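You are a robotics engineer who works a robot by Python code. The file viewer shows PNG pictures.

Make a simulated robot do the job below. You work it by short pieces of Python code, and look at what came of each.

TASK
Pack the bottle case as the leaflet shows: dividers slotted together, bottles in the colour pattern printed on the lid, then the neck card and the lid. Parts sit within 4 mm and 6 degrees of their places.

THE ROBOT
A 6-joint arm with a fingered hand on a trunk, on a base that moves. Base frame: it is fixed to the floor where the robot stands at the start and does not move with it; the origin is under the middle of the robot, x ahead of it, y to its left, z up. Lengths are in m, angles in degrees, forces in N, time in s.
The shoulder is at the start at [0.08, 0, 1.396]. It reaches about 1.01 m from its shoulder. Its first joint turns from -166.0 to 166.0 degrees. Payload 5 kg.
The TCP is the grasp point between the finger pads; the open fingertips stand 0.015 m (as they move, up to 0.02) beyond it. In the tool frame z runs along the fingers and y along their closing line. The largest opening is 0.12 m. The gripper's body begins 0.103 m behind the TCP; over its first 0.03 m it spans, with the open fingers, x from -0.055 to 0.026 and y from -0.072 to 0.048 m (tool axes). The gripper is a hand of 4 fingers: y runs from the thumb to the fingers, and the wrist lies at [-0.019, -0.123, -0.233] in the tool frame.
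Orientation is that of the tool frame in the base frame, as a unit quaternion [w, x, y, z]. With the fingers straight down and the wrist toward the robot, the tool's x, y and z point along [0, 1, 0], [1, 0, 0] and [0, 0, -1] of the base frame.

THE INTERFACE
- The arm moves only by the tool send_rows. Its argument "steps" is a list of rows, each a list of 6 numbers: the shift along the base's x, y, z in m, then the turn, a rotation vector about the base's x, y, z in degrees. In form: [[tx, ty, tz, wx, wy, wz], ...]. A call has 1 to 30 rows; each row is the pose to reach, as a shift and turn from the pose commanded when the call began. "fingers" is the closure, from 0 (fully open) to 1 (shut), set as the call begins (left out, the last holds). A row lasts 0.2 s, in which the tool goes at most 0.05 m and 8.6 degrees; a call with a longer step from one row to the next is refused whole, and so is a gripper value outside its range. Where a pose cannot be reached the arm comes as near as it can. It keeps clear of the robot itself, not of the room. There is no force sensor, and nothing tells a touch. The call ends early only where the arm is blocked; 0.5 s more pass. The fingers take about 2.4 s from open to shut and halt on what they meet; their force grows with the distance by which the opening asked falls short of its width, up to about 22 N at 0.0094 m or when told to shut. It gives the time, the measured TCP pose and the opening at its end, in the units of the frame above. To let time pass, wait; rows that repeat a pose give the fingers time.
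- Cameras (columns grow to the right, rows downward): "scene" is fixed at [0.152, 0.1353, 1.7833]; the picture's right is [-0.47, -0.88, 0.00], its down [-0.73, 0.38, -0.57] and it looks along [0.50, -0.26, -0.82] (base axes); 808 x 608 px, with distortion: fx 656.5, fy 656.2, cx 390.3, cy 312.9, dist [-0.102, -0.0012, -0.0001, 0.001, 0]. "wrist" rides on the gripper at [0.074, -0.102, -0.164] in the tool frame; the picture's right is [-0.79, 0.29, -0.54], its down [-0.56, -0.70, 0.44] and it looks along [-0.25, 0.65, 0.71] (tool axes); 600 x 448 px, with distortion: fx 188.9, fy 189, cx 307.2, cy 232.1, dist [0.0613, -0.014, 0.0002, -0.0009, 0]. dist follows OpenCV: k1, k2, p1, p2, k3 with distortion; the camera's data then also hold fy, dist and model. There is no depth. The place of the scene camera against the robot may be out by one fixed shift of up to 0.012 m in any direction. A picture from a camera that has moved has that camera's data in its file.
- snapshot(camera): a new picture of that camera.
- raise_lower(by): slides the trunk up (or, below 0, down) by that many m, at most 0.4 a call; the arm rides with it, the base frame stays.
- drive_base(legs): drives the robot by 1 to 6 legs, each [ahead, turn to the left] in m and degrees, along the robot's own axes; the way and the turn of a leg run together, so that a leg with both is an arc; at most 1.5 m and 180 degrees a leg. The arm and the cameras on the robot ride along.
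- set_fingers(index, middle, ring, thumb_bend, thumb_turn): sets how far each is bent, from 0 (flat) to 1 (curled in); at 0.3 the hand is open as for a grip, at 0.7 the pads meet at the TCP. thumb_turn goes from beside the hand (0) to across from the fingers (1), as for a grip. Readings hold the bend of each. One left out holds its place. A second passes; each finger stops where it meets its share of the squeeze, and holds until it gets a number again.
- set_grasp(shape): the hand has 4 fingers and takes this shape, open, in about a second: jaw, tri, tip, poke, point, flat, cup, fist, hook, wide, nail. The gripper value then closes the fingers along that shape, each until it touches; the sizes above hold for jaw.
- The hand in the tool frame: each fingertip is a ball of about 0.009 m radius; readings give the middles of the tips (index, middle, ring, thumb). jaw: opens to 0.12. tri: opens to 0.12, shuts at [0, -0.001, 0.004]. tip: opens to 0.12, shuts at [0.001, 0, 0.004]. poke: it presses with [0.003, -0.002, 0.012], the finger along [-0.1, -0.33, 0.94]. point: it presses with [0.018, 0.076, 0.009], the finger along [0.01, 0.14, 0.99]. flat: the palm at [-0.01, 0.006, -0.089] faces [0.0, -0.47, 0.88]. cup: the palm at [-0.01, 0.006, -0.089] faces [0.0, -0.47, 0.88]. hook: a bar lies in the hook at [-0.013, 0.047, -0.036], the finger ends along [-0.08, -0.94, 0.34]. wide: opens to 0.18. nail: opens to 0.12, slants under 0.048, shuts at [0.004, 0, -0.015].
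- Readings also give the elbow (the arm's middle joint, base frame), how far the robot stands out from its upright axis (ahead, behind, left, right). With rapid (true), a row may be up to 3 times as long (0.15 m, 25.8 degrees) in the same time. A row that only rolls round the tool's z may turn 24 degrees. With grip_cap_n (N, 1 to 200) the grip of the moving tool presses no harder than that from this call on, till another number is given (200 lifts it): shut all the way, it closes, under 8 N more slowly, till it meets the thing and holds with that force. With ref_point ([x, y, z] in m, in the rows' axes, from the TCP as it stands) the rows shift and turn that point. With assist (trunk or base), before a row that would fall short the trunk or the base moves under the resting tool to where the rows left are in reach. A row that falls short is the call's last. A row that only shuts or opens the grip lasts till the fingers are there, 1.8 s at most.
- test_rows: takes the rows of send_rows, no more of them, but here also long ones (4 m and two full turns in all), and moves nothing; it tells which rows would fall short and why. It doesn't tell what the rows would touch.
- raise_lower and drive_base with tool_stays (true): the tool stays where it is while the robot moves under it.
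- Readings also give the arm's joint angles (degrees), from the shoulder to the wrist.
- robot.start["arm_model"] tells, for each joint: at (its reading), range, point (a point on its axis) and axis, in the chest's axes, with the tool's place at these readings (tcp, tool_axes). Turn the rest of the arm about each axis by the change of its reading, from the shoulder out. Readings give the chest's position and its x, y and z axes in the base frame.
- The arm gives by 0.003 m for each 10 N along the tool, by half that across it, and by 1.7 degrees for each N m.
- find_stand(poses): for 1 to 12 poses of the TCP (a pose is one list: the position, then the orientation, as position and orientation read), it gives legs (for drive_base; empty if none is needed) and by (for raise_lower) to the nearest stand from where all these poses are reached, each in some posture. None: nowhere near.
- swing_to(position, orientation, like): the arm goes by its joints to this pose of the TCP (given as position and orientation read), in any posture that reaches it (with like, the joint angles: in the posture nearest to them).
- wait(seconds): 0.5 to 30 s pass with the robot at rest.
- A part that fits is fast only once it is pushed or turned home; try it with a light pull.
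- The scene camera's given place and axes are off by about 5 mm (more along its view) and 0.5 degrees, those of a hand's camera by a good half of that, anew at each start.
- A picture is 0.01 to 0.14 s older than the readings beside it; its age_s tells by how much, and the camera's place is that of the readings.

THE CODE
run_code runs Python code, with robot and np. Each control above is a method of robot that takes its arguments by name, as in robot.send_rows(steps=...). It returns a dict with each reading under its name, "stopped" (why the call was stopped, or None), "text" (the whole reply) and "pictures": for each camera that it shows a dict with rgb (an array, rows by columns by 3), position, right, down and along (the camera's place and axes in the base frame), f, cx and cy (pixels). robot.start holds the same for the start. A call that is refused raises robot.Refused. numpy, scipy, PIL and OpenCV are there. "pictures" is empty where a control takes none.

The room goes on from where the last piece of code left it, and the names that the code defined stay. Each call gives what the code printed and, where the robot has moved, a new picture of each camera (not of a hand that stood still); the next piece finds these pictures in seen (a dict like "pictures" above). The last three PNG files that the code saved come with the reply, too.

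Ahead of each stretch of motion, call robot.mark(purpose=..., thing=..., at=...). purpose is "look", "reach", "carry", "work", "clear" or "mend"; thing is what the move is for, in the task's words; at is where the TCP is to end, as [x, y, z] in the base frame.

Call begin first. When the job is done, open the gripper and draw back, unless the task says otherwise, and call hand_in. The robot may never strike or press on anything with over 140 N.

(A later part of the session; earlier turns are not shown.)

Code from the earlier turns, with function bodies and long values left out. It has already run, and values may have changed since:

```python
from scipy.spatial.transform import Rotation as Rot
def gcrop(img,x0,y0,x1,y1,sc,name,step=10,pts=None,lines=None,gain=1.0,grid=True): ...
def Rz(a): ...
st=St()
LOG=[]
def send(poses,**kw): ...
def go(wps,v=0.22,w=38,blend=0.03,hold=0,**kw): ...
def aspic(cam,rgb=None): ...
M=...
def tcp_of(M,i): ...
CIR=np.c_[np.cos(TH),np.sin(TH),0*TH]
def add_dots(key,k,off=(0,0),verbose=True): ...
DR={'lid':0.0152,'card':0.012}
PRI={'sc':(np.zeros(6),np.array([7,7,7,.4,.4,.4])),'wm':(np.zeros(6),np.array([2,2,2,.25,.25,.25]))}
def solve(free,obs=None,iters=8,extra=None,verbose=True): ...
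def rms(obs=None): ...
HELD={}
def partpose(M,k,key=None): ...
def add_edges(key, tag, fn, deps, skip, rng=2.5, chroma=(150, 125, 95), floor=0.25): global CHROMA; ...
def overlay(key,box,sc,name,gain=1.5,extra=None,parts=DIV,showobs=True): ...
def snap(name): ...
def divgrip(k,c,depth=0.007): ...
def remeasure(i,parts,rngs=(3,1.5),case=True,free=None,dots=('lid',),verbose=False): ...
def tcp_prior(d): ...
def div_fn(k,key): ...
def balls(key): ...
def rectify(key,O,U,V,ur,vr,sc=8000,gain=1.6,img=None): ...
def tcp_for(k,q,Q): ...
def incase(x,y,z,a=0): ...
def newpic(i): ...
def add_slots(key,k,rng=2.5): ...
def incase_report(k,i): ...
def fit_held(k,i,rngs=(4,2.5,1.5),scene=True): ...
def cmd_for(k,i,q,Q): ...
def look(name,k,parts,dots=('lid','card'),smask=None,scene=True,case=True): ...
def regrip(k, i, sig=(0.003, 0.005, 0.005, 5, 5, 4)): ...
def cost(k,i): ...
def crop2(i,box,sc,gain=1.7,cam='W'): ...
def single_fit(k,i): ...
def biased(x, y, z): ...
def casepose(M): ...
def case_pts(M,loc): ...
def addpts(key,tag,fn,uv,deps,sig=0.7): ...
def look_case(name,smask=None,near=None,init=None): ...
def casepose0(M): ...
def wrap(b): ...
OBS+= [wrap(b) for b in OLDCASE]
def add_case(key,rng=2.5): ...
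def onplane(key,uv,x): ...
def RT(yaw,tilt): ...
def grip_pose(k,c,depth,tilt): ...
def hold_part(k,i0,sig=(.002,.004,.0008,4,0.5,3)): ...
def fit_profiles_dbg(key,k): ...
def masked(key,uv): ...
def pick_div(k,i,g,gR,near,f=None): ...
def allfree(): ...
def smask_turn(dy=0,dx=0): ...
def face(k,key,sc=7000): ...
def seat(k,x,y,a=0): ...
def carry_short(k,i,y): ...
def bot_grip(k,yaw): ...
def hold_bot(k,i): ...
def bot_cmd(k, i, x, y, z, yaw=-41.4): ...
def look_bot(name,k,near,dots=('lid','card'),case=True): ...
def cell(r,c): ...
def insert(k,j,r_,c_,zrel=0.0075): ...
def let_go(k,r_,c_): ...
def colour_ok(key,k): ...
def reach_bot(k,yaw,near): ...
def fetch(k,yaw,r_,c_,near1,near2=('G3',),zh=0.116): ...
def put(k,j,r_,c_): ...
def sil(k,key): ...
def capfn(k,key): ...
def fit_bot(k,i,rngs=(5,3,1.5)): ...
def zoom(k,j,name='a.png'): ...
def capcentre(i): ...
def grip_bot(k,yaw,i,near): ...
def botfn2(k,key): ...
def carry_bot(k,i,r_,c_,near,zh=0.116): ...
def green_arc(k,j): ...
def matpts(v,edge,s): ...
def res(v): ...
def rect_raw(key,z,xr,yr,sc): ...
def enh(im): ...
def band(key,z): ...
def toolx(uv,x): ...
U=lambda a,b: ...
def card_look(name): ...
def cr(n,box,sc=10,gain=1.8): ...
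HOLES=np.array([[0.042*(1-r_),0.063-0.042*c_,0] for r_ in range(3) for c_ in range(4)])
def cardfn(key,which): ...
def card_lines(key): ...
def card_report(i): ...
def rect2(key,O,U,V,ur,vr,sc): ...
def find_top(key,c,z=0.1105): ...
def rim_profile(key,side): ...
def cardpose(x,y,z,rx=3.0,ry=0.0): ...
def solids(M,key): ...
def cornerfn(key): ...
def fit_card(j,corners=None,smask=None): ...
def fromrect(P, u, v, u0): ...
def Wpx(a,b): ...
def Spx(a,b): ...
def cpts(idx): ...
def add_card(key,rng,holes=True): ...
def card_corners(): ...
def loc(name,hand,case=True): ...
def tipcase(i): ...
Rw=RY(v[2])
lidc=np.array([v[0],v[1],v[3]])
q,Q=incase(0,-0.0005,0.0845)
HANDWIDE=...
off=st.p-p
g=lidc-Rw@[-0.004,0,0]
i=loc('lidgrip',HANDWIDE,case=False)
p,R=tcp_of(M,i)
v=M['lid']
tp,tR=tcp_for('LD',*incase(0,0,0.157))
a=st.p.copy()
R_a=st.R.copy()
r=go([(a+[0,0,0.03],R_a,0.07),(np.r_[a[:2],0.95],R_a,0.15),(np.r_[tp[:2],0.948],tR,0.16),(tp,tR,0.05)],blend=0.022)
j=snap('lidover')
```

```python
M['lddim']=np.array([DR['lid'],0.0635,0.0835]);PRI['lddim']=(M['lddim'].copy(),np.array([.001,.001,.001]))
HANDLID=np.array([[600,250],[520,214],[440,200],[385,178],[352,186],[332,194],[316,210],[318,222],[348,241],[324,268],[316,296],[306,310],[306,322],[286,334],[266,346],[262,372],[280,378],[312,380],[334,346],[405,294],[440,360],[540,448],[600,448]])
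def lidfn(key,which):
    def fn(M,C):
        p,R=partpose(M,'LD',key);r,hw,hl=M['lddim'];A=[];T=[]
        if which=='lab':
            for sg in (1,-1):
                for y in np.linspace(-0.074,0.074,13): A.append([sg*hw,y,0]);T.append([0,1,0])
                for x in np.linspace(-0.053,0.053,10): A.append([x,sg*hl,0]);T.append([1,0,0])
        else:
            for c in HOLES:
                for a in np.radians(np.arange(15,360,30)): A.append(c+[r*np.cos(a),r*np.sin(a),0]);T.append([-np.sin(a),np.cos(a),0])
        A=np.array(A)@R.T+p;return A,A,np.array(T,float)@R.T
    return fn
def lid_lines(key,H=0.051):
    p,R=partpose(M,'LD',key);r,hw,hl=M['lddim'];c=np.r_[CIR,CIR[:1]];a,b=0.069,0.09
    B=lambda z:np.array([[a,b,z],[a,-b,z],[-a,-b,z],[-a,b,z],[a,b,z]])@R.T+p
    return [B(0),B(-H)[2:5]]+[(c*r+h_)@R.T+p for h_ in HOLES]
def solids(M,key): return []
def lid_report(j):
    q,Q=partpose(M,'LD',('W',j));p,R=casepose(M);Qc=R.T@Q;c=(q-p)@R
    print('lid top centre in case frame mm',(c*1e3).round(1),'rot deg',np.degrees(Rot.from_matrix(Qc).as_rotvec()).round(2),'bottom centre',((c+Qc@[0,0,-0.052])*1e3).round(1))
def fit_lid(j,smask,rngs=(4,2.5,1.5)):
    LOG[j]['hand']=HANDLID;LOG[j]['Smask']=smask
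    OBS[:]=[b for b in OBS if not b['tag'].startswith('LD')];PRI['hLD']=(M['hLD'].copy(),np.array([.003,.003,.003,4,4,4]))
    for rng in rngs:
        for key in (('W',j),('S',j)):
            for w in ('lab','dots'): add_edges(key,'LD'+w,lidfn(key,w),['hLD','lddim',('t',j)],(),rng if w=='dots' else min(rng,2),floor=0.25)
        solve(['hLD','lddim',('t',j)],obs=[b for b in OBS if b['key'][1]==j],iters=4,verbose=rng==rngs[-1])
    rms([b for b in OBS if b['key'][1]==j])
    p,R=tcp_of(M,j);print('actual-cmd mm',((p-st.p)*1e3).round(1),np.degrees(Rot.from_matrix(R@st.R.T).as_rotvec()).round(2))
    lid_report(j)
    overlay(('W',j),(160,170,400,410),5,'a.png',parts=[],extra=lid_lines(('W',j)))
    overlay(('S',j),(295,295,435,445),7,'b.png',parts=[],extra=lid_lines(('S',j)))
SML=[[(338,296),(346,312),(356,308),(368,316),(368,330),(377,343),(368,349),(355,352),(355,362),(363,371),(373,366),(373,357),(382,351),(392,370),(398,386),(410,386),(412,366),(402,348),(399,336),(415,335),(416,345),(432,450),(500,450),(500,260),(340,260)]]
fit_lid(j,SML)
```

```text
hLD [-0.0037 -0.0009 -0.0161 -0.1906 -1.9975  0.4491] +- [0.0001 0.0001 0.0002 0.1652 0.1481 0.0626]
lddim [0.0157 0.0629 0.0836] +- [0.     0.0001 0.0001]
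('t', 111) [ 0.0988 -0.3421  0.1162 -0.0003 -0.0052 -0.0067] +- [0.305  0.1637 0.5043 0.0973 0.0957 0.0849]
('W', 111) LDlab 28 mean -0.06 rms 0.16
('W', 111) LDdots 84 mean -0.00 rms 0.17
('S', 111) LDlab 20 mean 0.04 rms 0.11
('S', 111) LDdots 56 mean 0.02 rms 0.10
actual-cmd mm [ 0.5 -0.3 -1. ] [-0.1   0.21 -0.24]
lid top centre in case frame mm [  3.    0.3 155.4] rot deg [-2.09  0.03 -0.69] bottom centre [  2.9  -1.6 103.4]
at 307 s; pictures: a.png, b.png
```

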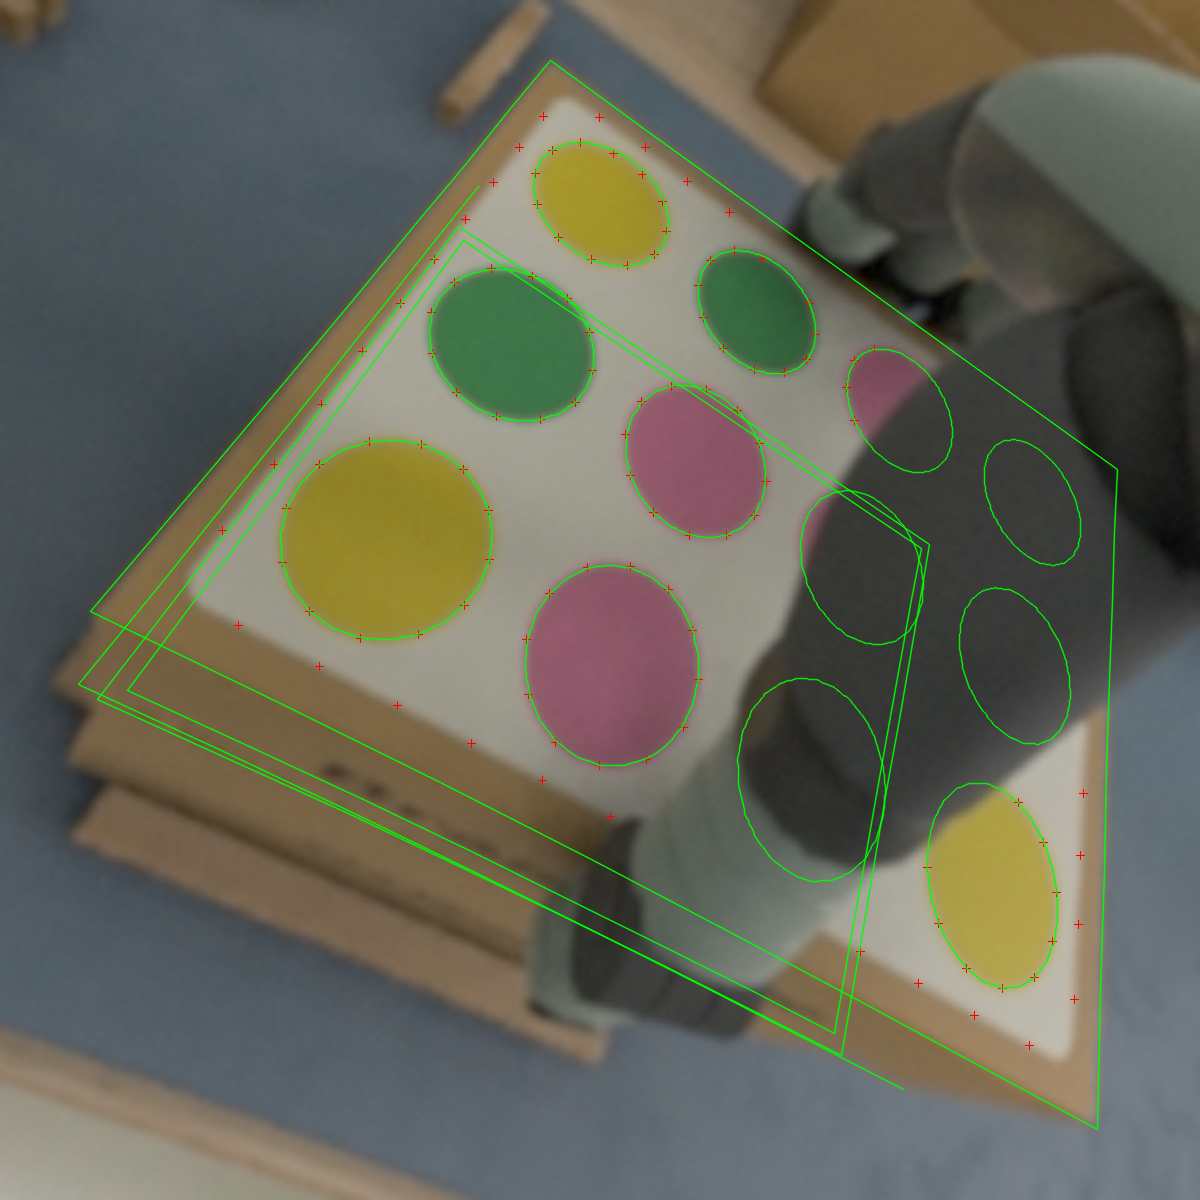

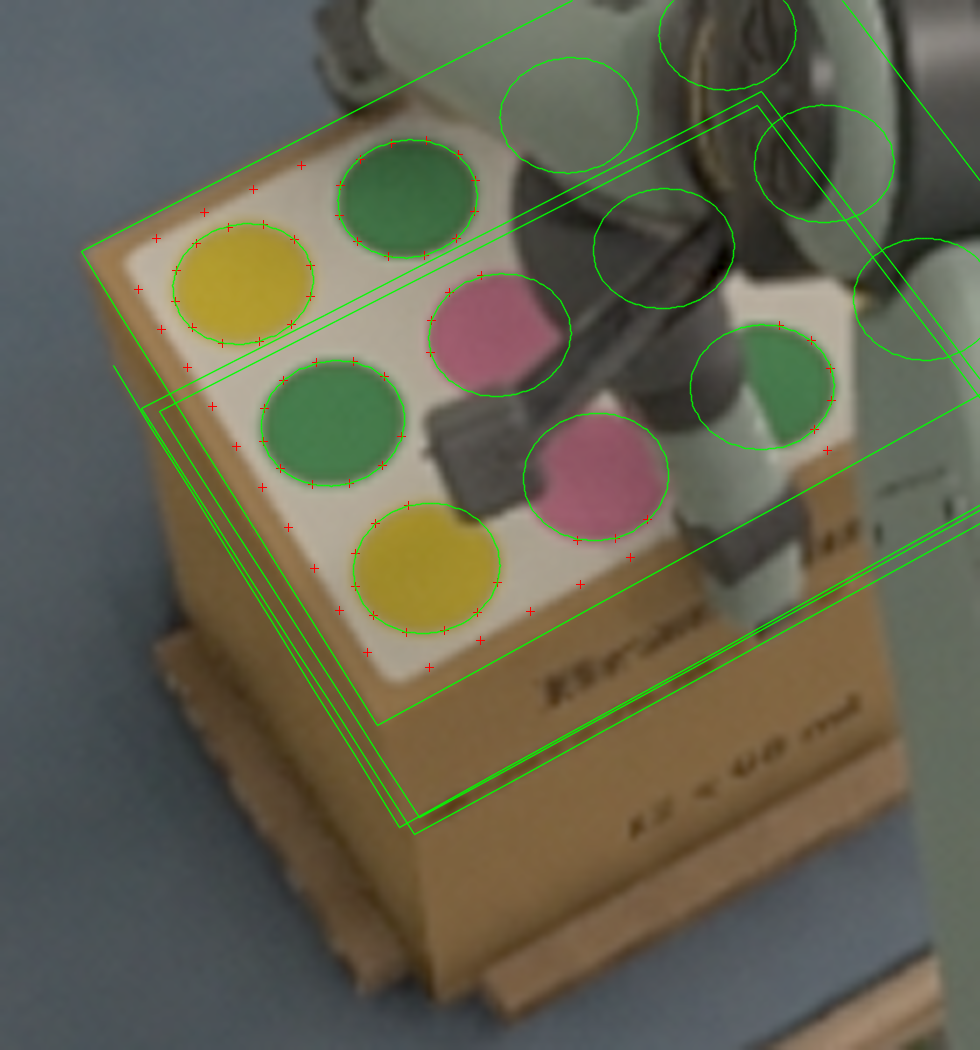

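```python
cp,cR=cmd_for('LD',j,*incase(0,0,0.1500))
r=go([(cp,cR,0.015)],w=8,hold=1)
j=snap('lidlow');newpic(j)
fit_lid(j,[np.array(SML[0])+[1,3]])
```

```text
t 311.4 stop None pos [ 0.6467 -0.0956  0.9112] err mm [ 0.4 -0.6  0.1] rot err [-0.08  0.04 -0.09] open 0.1329 chest [0.0832, -0.0015, 1.4455]
snap 112 lidlow open 0.1329 tips [[0.008, 0.0755, -0.0003], [-0.0138, 0.0739, 0.0022], [-0.035, 0.0729, -0.0011], [0.0007, -0.0773, -0.0014]] old
hLD [-0.0033 -0.0013 -0.0153  0.0417 -2.4577  0.7371] +- [0.0001 0.0001 0.0002 0.1639 0.1485 0.0627]
lddim [0.0157 0.0629 0.0836] +- [0.     0.0001 0.0001]
('t', 112) [-0.0896  0.0645 -0.0527 -0.0001 -0.0041 -0.001 ] +- [0.3052 0.1662 0.5074 0.0972 0.0957 0.0844]
('W', 112) LDlab 28 mean -0.05 rms 0.17
('W', 112) LDdots 85 mean -0.01 rms 0.17
('S', 112) LDlab 21 mean 0.03 rms 0.12
('S', 112) LDdots 54 mean 0.03 rms 0.09
actual-cmd mm [ 0.3 -1.1 -0.5] [-0.02 -0.01 -0.08]
lid top centre in case frame mm [ -0.7  -0.4 149.7] rot deg [-0.39 -0.01 -0.12] bottom centre [-0.7 -0.8 97.7]
at 311 s; pictures: scene, wrist, a.png, b.png
```

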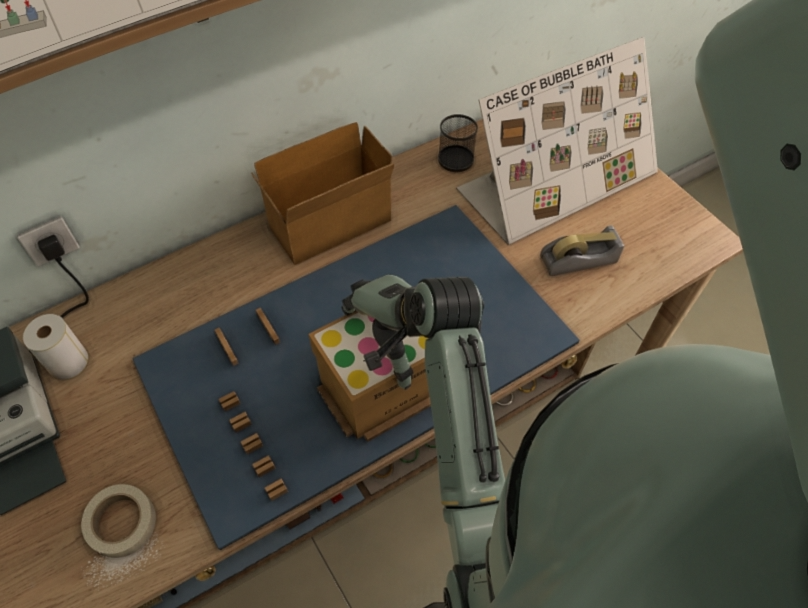

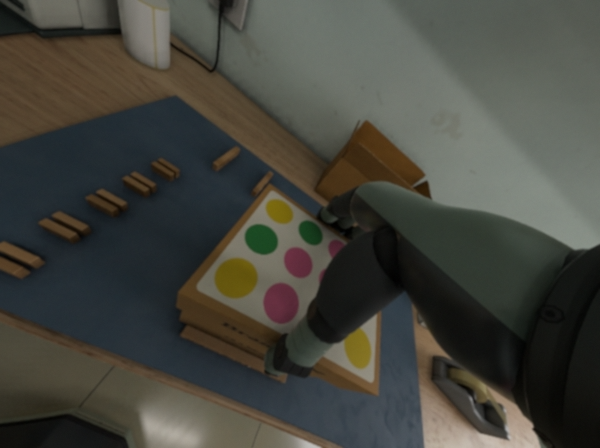

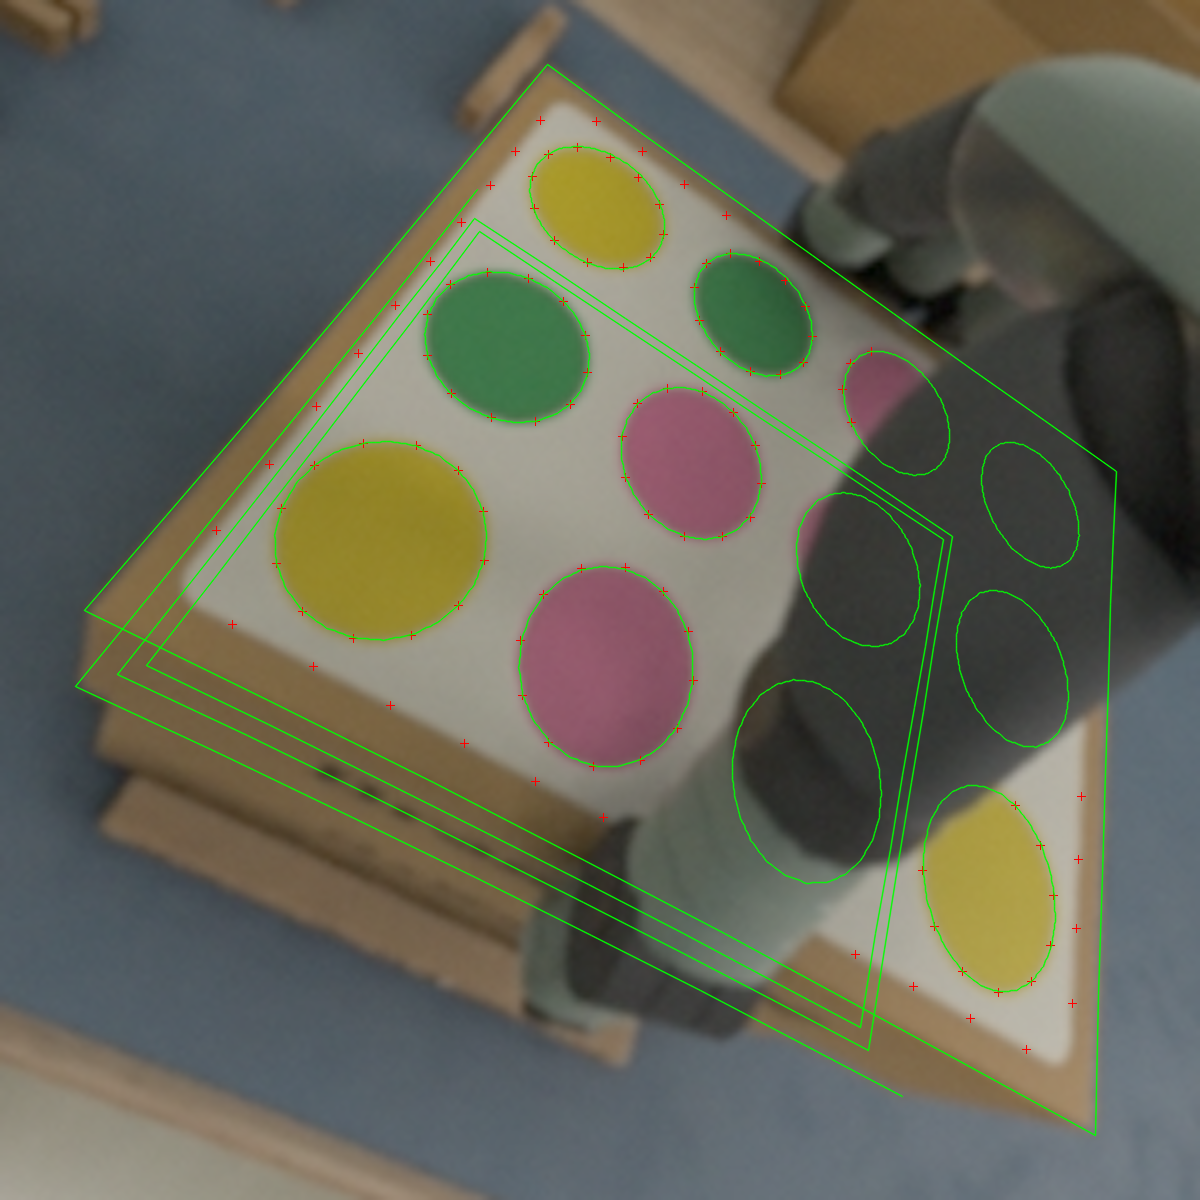

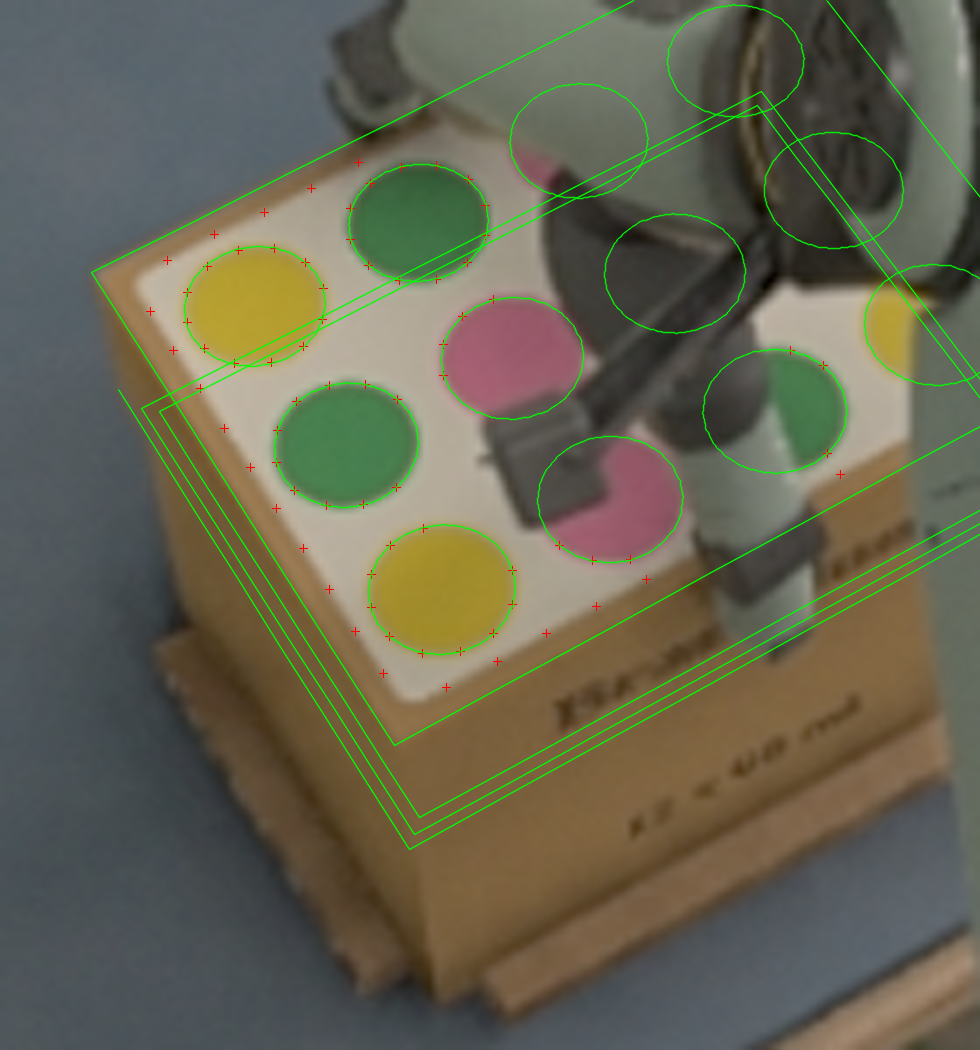

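```python
import inspect
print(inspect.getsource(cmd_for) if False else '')
print(st.p, j, HELD.get('LD'))
for z in (0.1497,0.147,0.134,0.116):
    cp,cR=cmd_for('LD',j,*incase(0,0,z))
    print(z,np.round(cp,4),np.round(cR,4).tolist())
print(np.round(st.R,4))
print(SML)
```

```text
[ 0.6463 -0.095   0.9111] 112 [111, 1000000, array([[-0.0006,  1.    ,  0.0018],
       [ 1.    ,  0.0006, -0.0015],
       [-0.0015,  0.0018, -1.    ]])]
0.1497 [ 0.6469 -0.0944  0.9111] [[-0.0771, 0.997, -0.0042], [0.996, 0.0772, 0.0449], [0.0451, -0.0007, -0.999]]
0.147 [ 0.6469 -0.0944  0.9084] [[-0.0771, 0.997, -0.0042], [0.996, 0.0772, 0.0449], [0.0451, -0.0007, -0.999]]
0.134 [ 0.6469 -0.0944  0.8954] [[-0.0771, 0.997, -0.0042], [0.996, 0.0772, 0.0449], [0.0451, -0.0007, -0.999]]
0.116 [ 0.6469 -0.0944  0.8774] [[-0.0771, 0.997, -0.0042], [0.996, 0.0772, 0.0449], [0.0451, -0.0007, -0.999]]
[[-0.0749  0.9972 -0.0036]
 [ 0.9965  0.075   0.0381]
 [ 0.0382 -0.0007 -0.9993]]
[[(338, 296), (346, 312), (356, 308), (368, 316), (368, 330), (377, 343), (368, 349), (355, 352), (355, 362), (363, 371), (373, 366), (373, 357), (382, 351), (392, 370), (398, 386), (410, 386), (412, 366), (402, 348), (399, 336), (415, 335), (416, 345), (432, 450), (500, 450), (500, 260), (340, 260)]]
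at 311 s; pictures: none, as the robot has not moved
```

```python
robot.mark(purpose="carry", thing="lid", at=[0.6469,-0.0944,0.8774])
cp1,cR=cmd_for('LD',j,*incase(0,0,0.147))
cp2,_=cmd_for('LD',j,*incase(0,0,0.136))
r=go([(cp1,cR,0.015),(cp2,cR,0.018)],v=0.018)
print(r['stopped'], np.round(r['position'],4), np.round(st.p,4), r['position'][2]-st.p[2], r.get('opening'))
j=snap('lid in 136'); newpic(j)
fit_lid(j,[np.array(SML[0])+[1,7]])
```

```text
t 312.8 stop None pos [ 0.6467 -0.0952  0.8967] err mm [-0.2 -0.8 -0.7] rot err [-0.48  0.01 -0.21] open 0.1329 chest [0.0831, -0.0016, 1.4455]
None [ 0.6467 -0.0952  0.8967] [ 0.6469 -0.0944  0.8974] -0.0007281799360605579 0.1329
snap 113 lid in 136 open 0.1329 tips [[0.008, 0.0755, -0.0003], [-0.0138, 0.0739, 0.0022], [-0.035, 0.0729, -0.0011], [0.0007, -0.0773, -0.0014]] old
hLD [-0.0033 -0.0013 -0.0153  0.0673 -2.4491  0.7329] +- [0.0001 0.0001 0.0002 0.1648 0.1494 0.0627]
lddim [0.0157 0.0629 0.0836] +- [0.     0.0001 0.0001]
('t', 113) [-0.0878 -0.1949 -0.0038  0.0003 -0.001   0.0056] +- [0.2996 0.1659 0.5064 0.0973 0.0959 0.0846]
('W', 113) LDlab 28 mean -0.05 rms 0.17
('W', 113) LDdots 85 mean -0.02 rms 0.17
('S', 113) LDlab 21 mean 0.01 rms 0.12
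('S', 113) LDdots 57 mean 0.02 rms 0.10
actual-cmd mm [ 0.5 -1.3 -0.8] [-0.4  -0.02 -0.21]
lid top centre in case frame mm [  0.1  -0.  135.7] rot deg [-0.37  0.04 -0.13] bottom centre [ 0.1 -0.4 83.7]
at 313 s; pictures: scene, wrist, a.png, b.png
```

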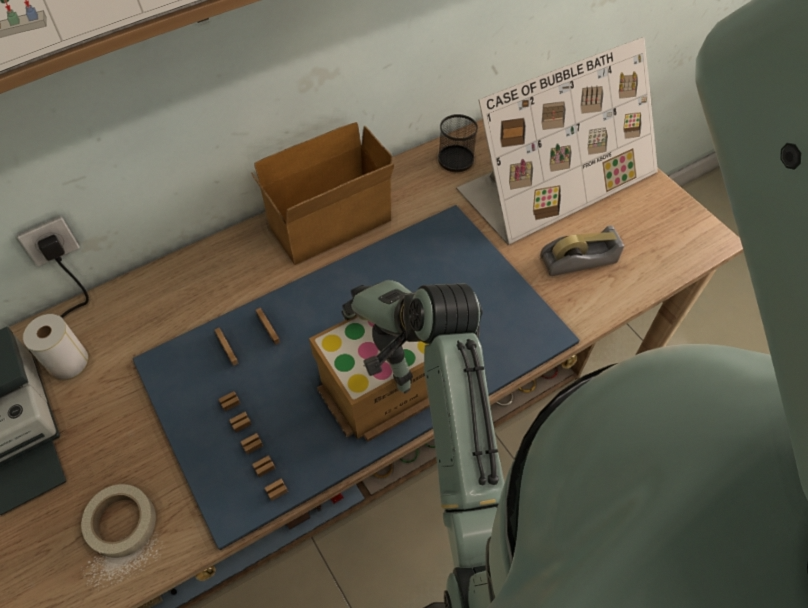

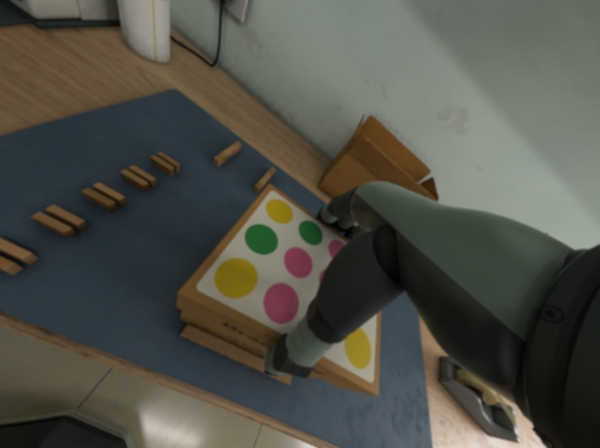

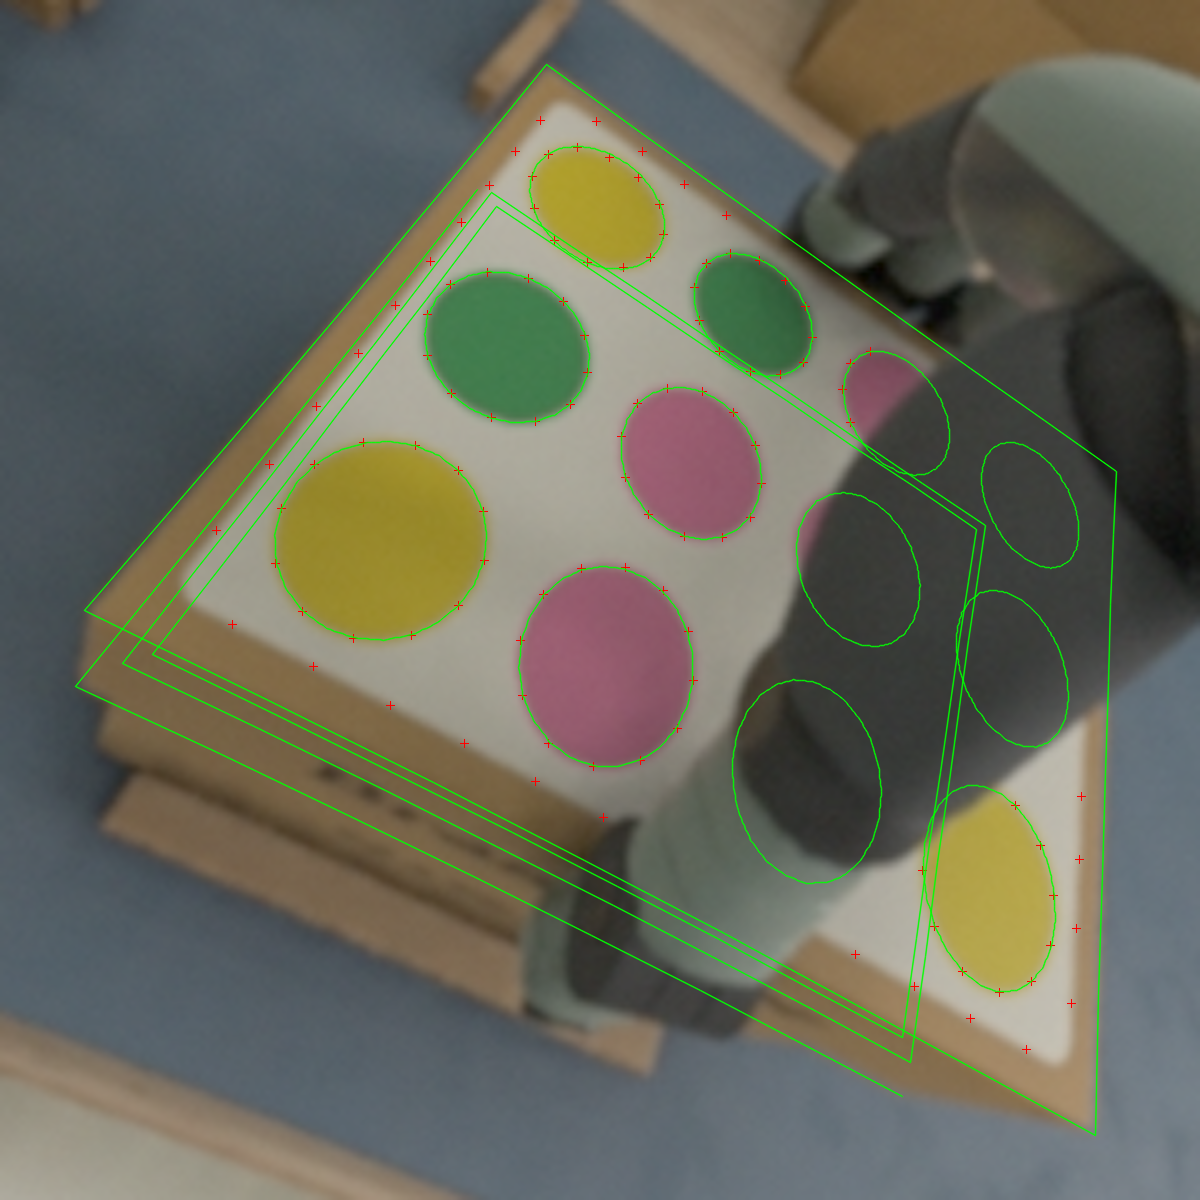

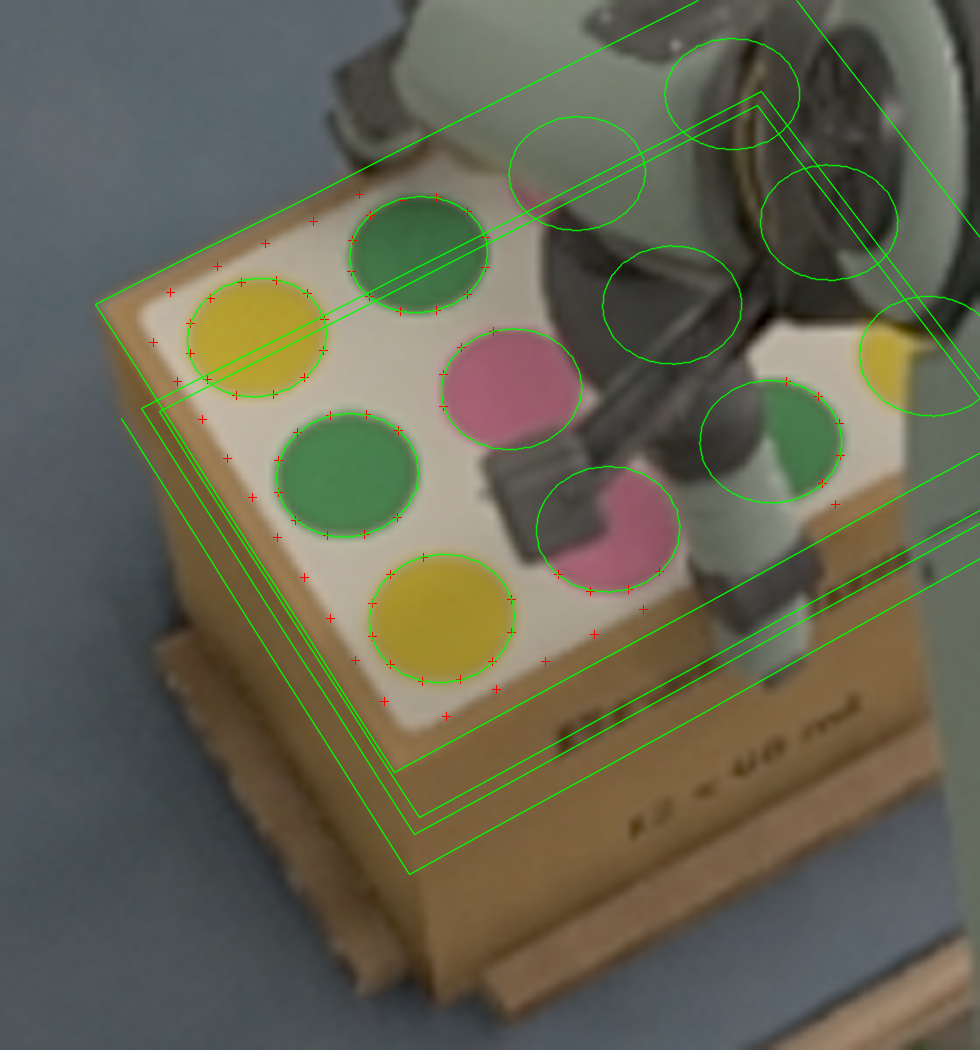

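```python
print(LOG[j].keys())
S=seen['scene']['rgb']; W=seen['wrist']['rgb']
gcrop(S,300,320,440,445,8,'a.png',1.6,False)
gcrop(W,165,270,390,410,5,'b.png',1.8,False)
```

```text
dict_keys(['name', 'S', 'W', 'p', 'R', 'rd', 'hand', 'Smask', 'prior'])
Traceback (most recent call last):
  File "code144", line 4, in <module>
    gcrop(S,300,320,440,445,8,'a.png',1.6,False)
    ~~~~~^^^^^^^^^^^^^^^^^^^^^^^^^^^^^^^^^^^^^^^
  File "code2", line 31, in gcrop
    for x in range((x0//step+1)*step,x1,step):
             ~~~~~^^^^^^^^^^^^^^^^^^^^^^^^^^^
TypeError: 'float' object cannot be interpreted as an integer
at 313 s; pictures: none, as the robot has not moved
```

```python
from PIL import Image
def crop(img,x0,y0,x1,y1,sc,name,gain=1.0):
    a=np.clip(img[y0:y1,x0:x1].astype(float)*gain,0,255).astype(np.uint8)
    Image.fromarray(a).resize(((x1-x0)*sc,(y1-y0)*sc),Image.BICUBIC).save(name)
crop(S,300,320,440,445,8,'a.png',1.7)
crop(W,165,270,390,410,5,'b.png',1.8)
crop(aspic(LOG[112]['S'])['rgb'] if not isinstance(LOG[112]['S'],dict) else LOG[112]['S']['rgb'],300,320,440,445,8,'c.png',1.7)
```

```text
at 313 s; pictures: a.png, b.png, c.png
```

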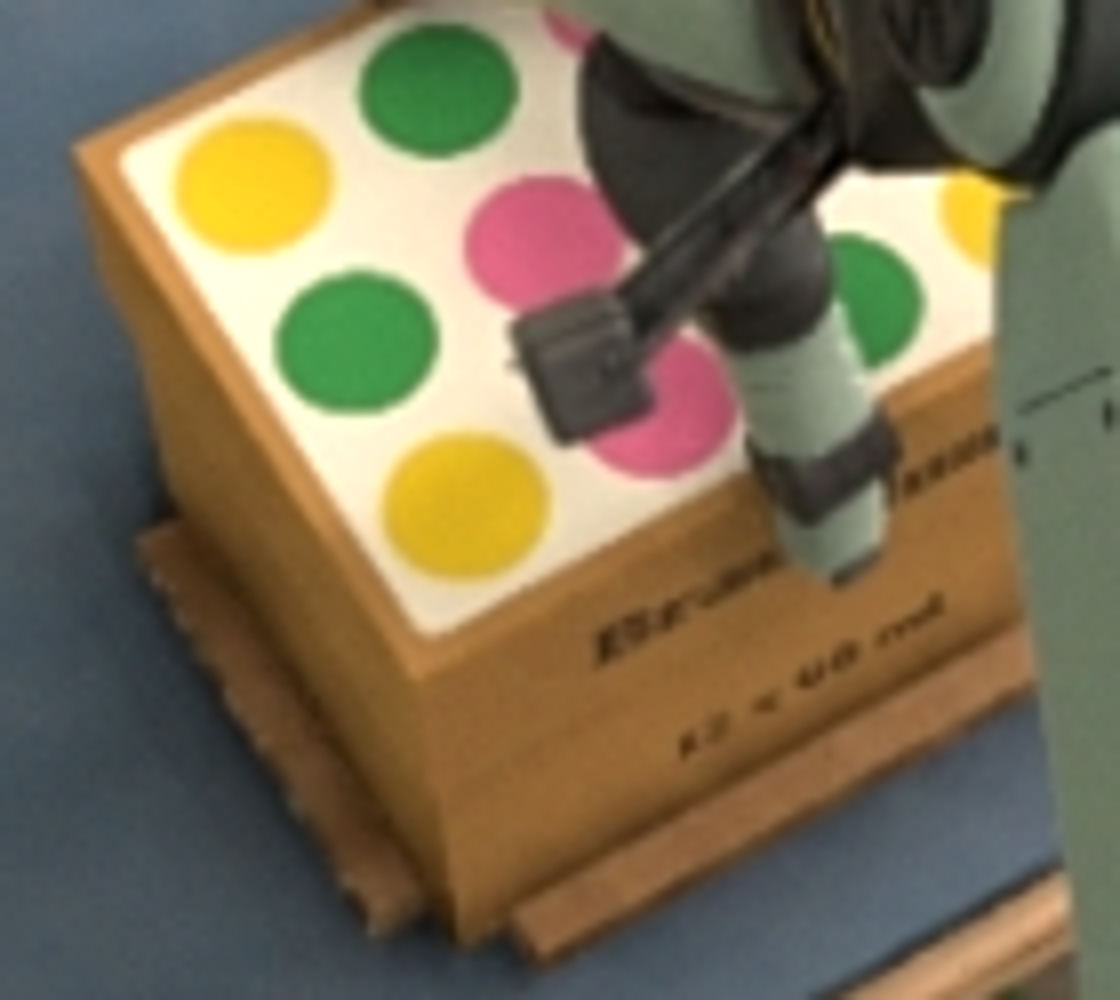

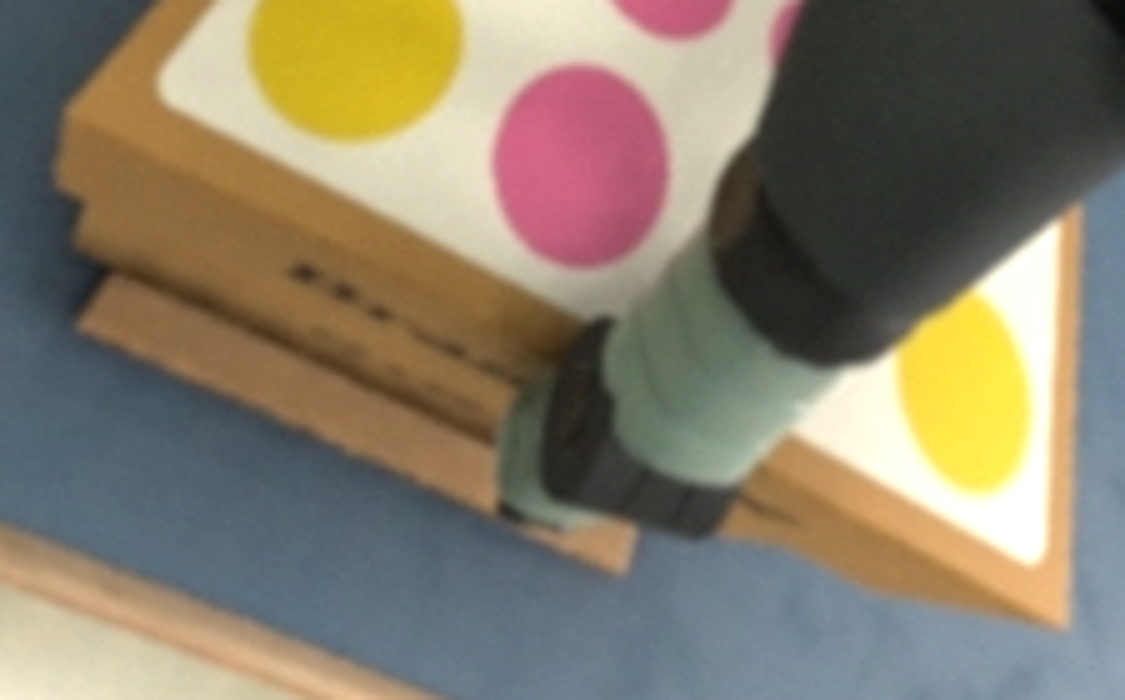

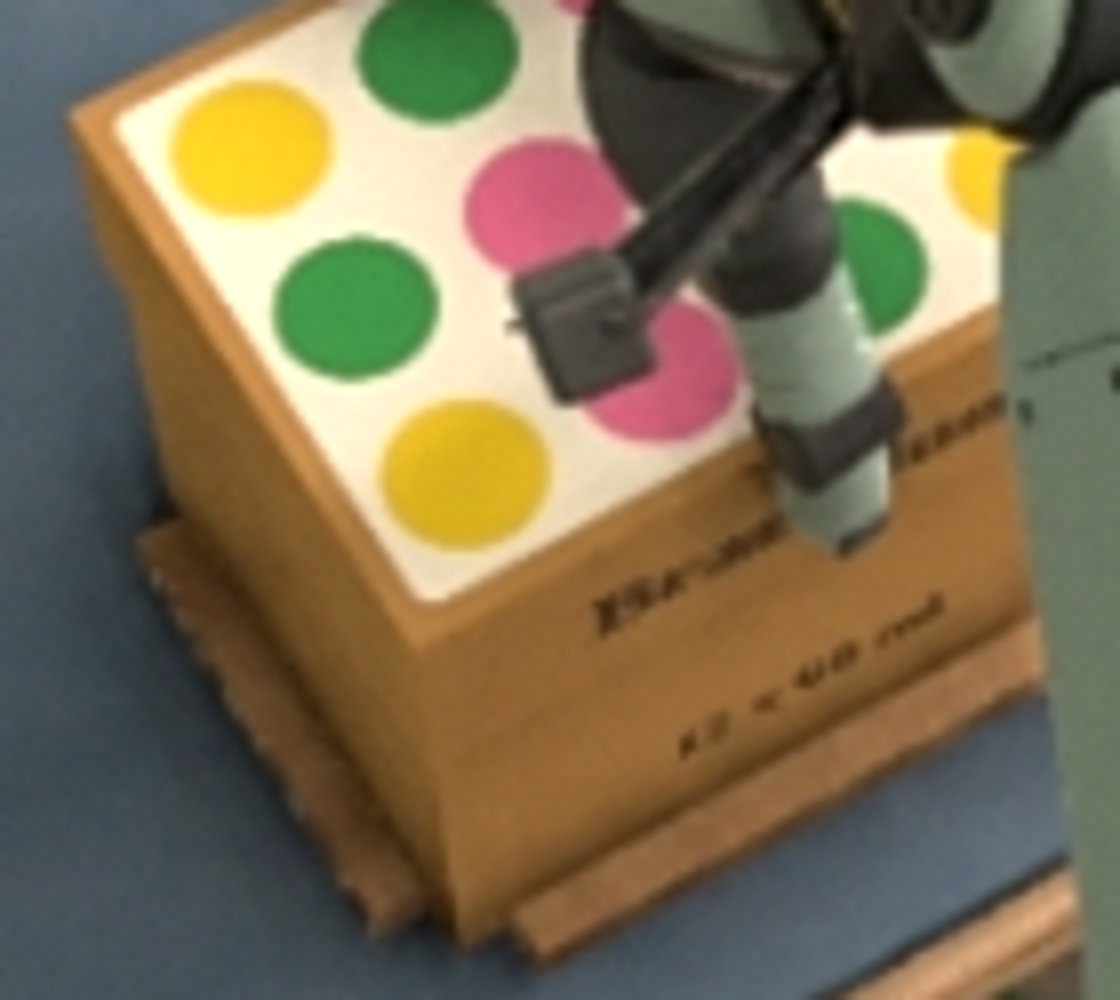

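```python
robot.mark(purpose="work", thing="lid", at=[0.6469,-0.0944,0.875])
c0=st.p.copy(); R0=st.R.copy()
pa=c0+np.array([0,0,0.120-0.1357]); pb=c0+np.array([0,0,0.1135-0.1357])
r=go([(pa,R0,0.03),(pb,R0,0.012)],v=0.03)
print(r['stopped'], np.round(r['position'],4), np.round(st.p,4), r['position'][2]-st.p[2], r.get('opening'))
j=snap('lid in 113.5'); newpic(j)
fit_lid(j,[np.array(SML[0])+[1,14]])
```

```text
t 314.2 stop None pos [ 0.6463 -0.0959  0.8767] err mm [-0.6 -1.5  1.5] rot err [-0.39 -0.07 -0.13] open 0.1329 chest [0.0827, -0.0015, 1.4456]
None [ 0.6463 -0.0959  0.8767] [ 0.6469 -0.0944  0.8752] 0.0014718200639394219 0.1329
snap 114 lid in 113.5 open 0.1329 tips [[0.008, 0.0755, -0.0003], [-0.0138, 0.0739, 0.0022], [-0.035, 0.0729, -0.0011], [0.0007, -0.0773, -0.0014]] old
hLD [-0.0033 -0.0014 -0.0155  0.22   -2.0655  0.7645] +- [0.0001 0.0001 0.0002 0.1656 0.1483 0.0629]
lddim [0.0157 0.0629 0.0836] +- [0.     0.0001 0.0001]
('t', 114) [-0.2599 -0.0076 -0.2078 -0.0063  0.0052  0.0076] +- [0.2972 0.167  0.5105 0.0974 0.0961 0.0853]
('W', 114) LDlab 27 mean -0.04 rms 0.11
('W', 114) LDdots 85 mean -0.02 rms 0.17
('S', 114) LDlab 21 mean 0.04 rms 0.12
('S', 114) LDdots 55 mean 0.05 rms 0.12
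actual-cmd mm [ 0.1 -1.   1.5] [-0.29 -0.1  -0.21]
lid top centre in case frame mm [ -0.3   0.2 116. ] rot deg [ 0.12  0.11 -0.16] bottom centre [-0.4  0.3 64. ]
at 314 s; pictures: scene, wrist, a.png, b.png
```

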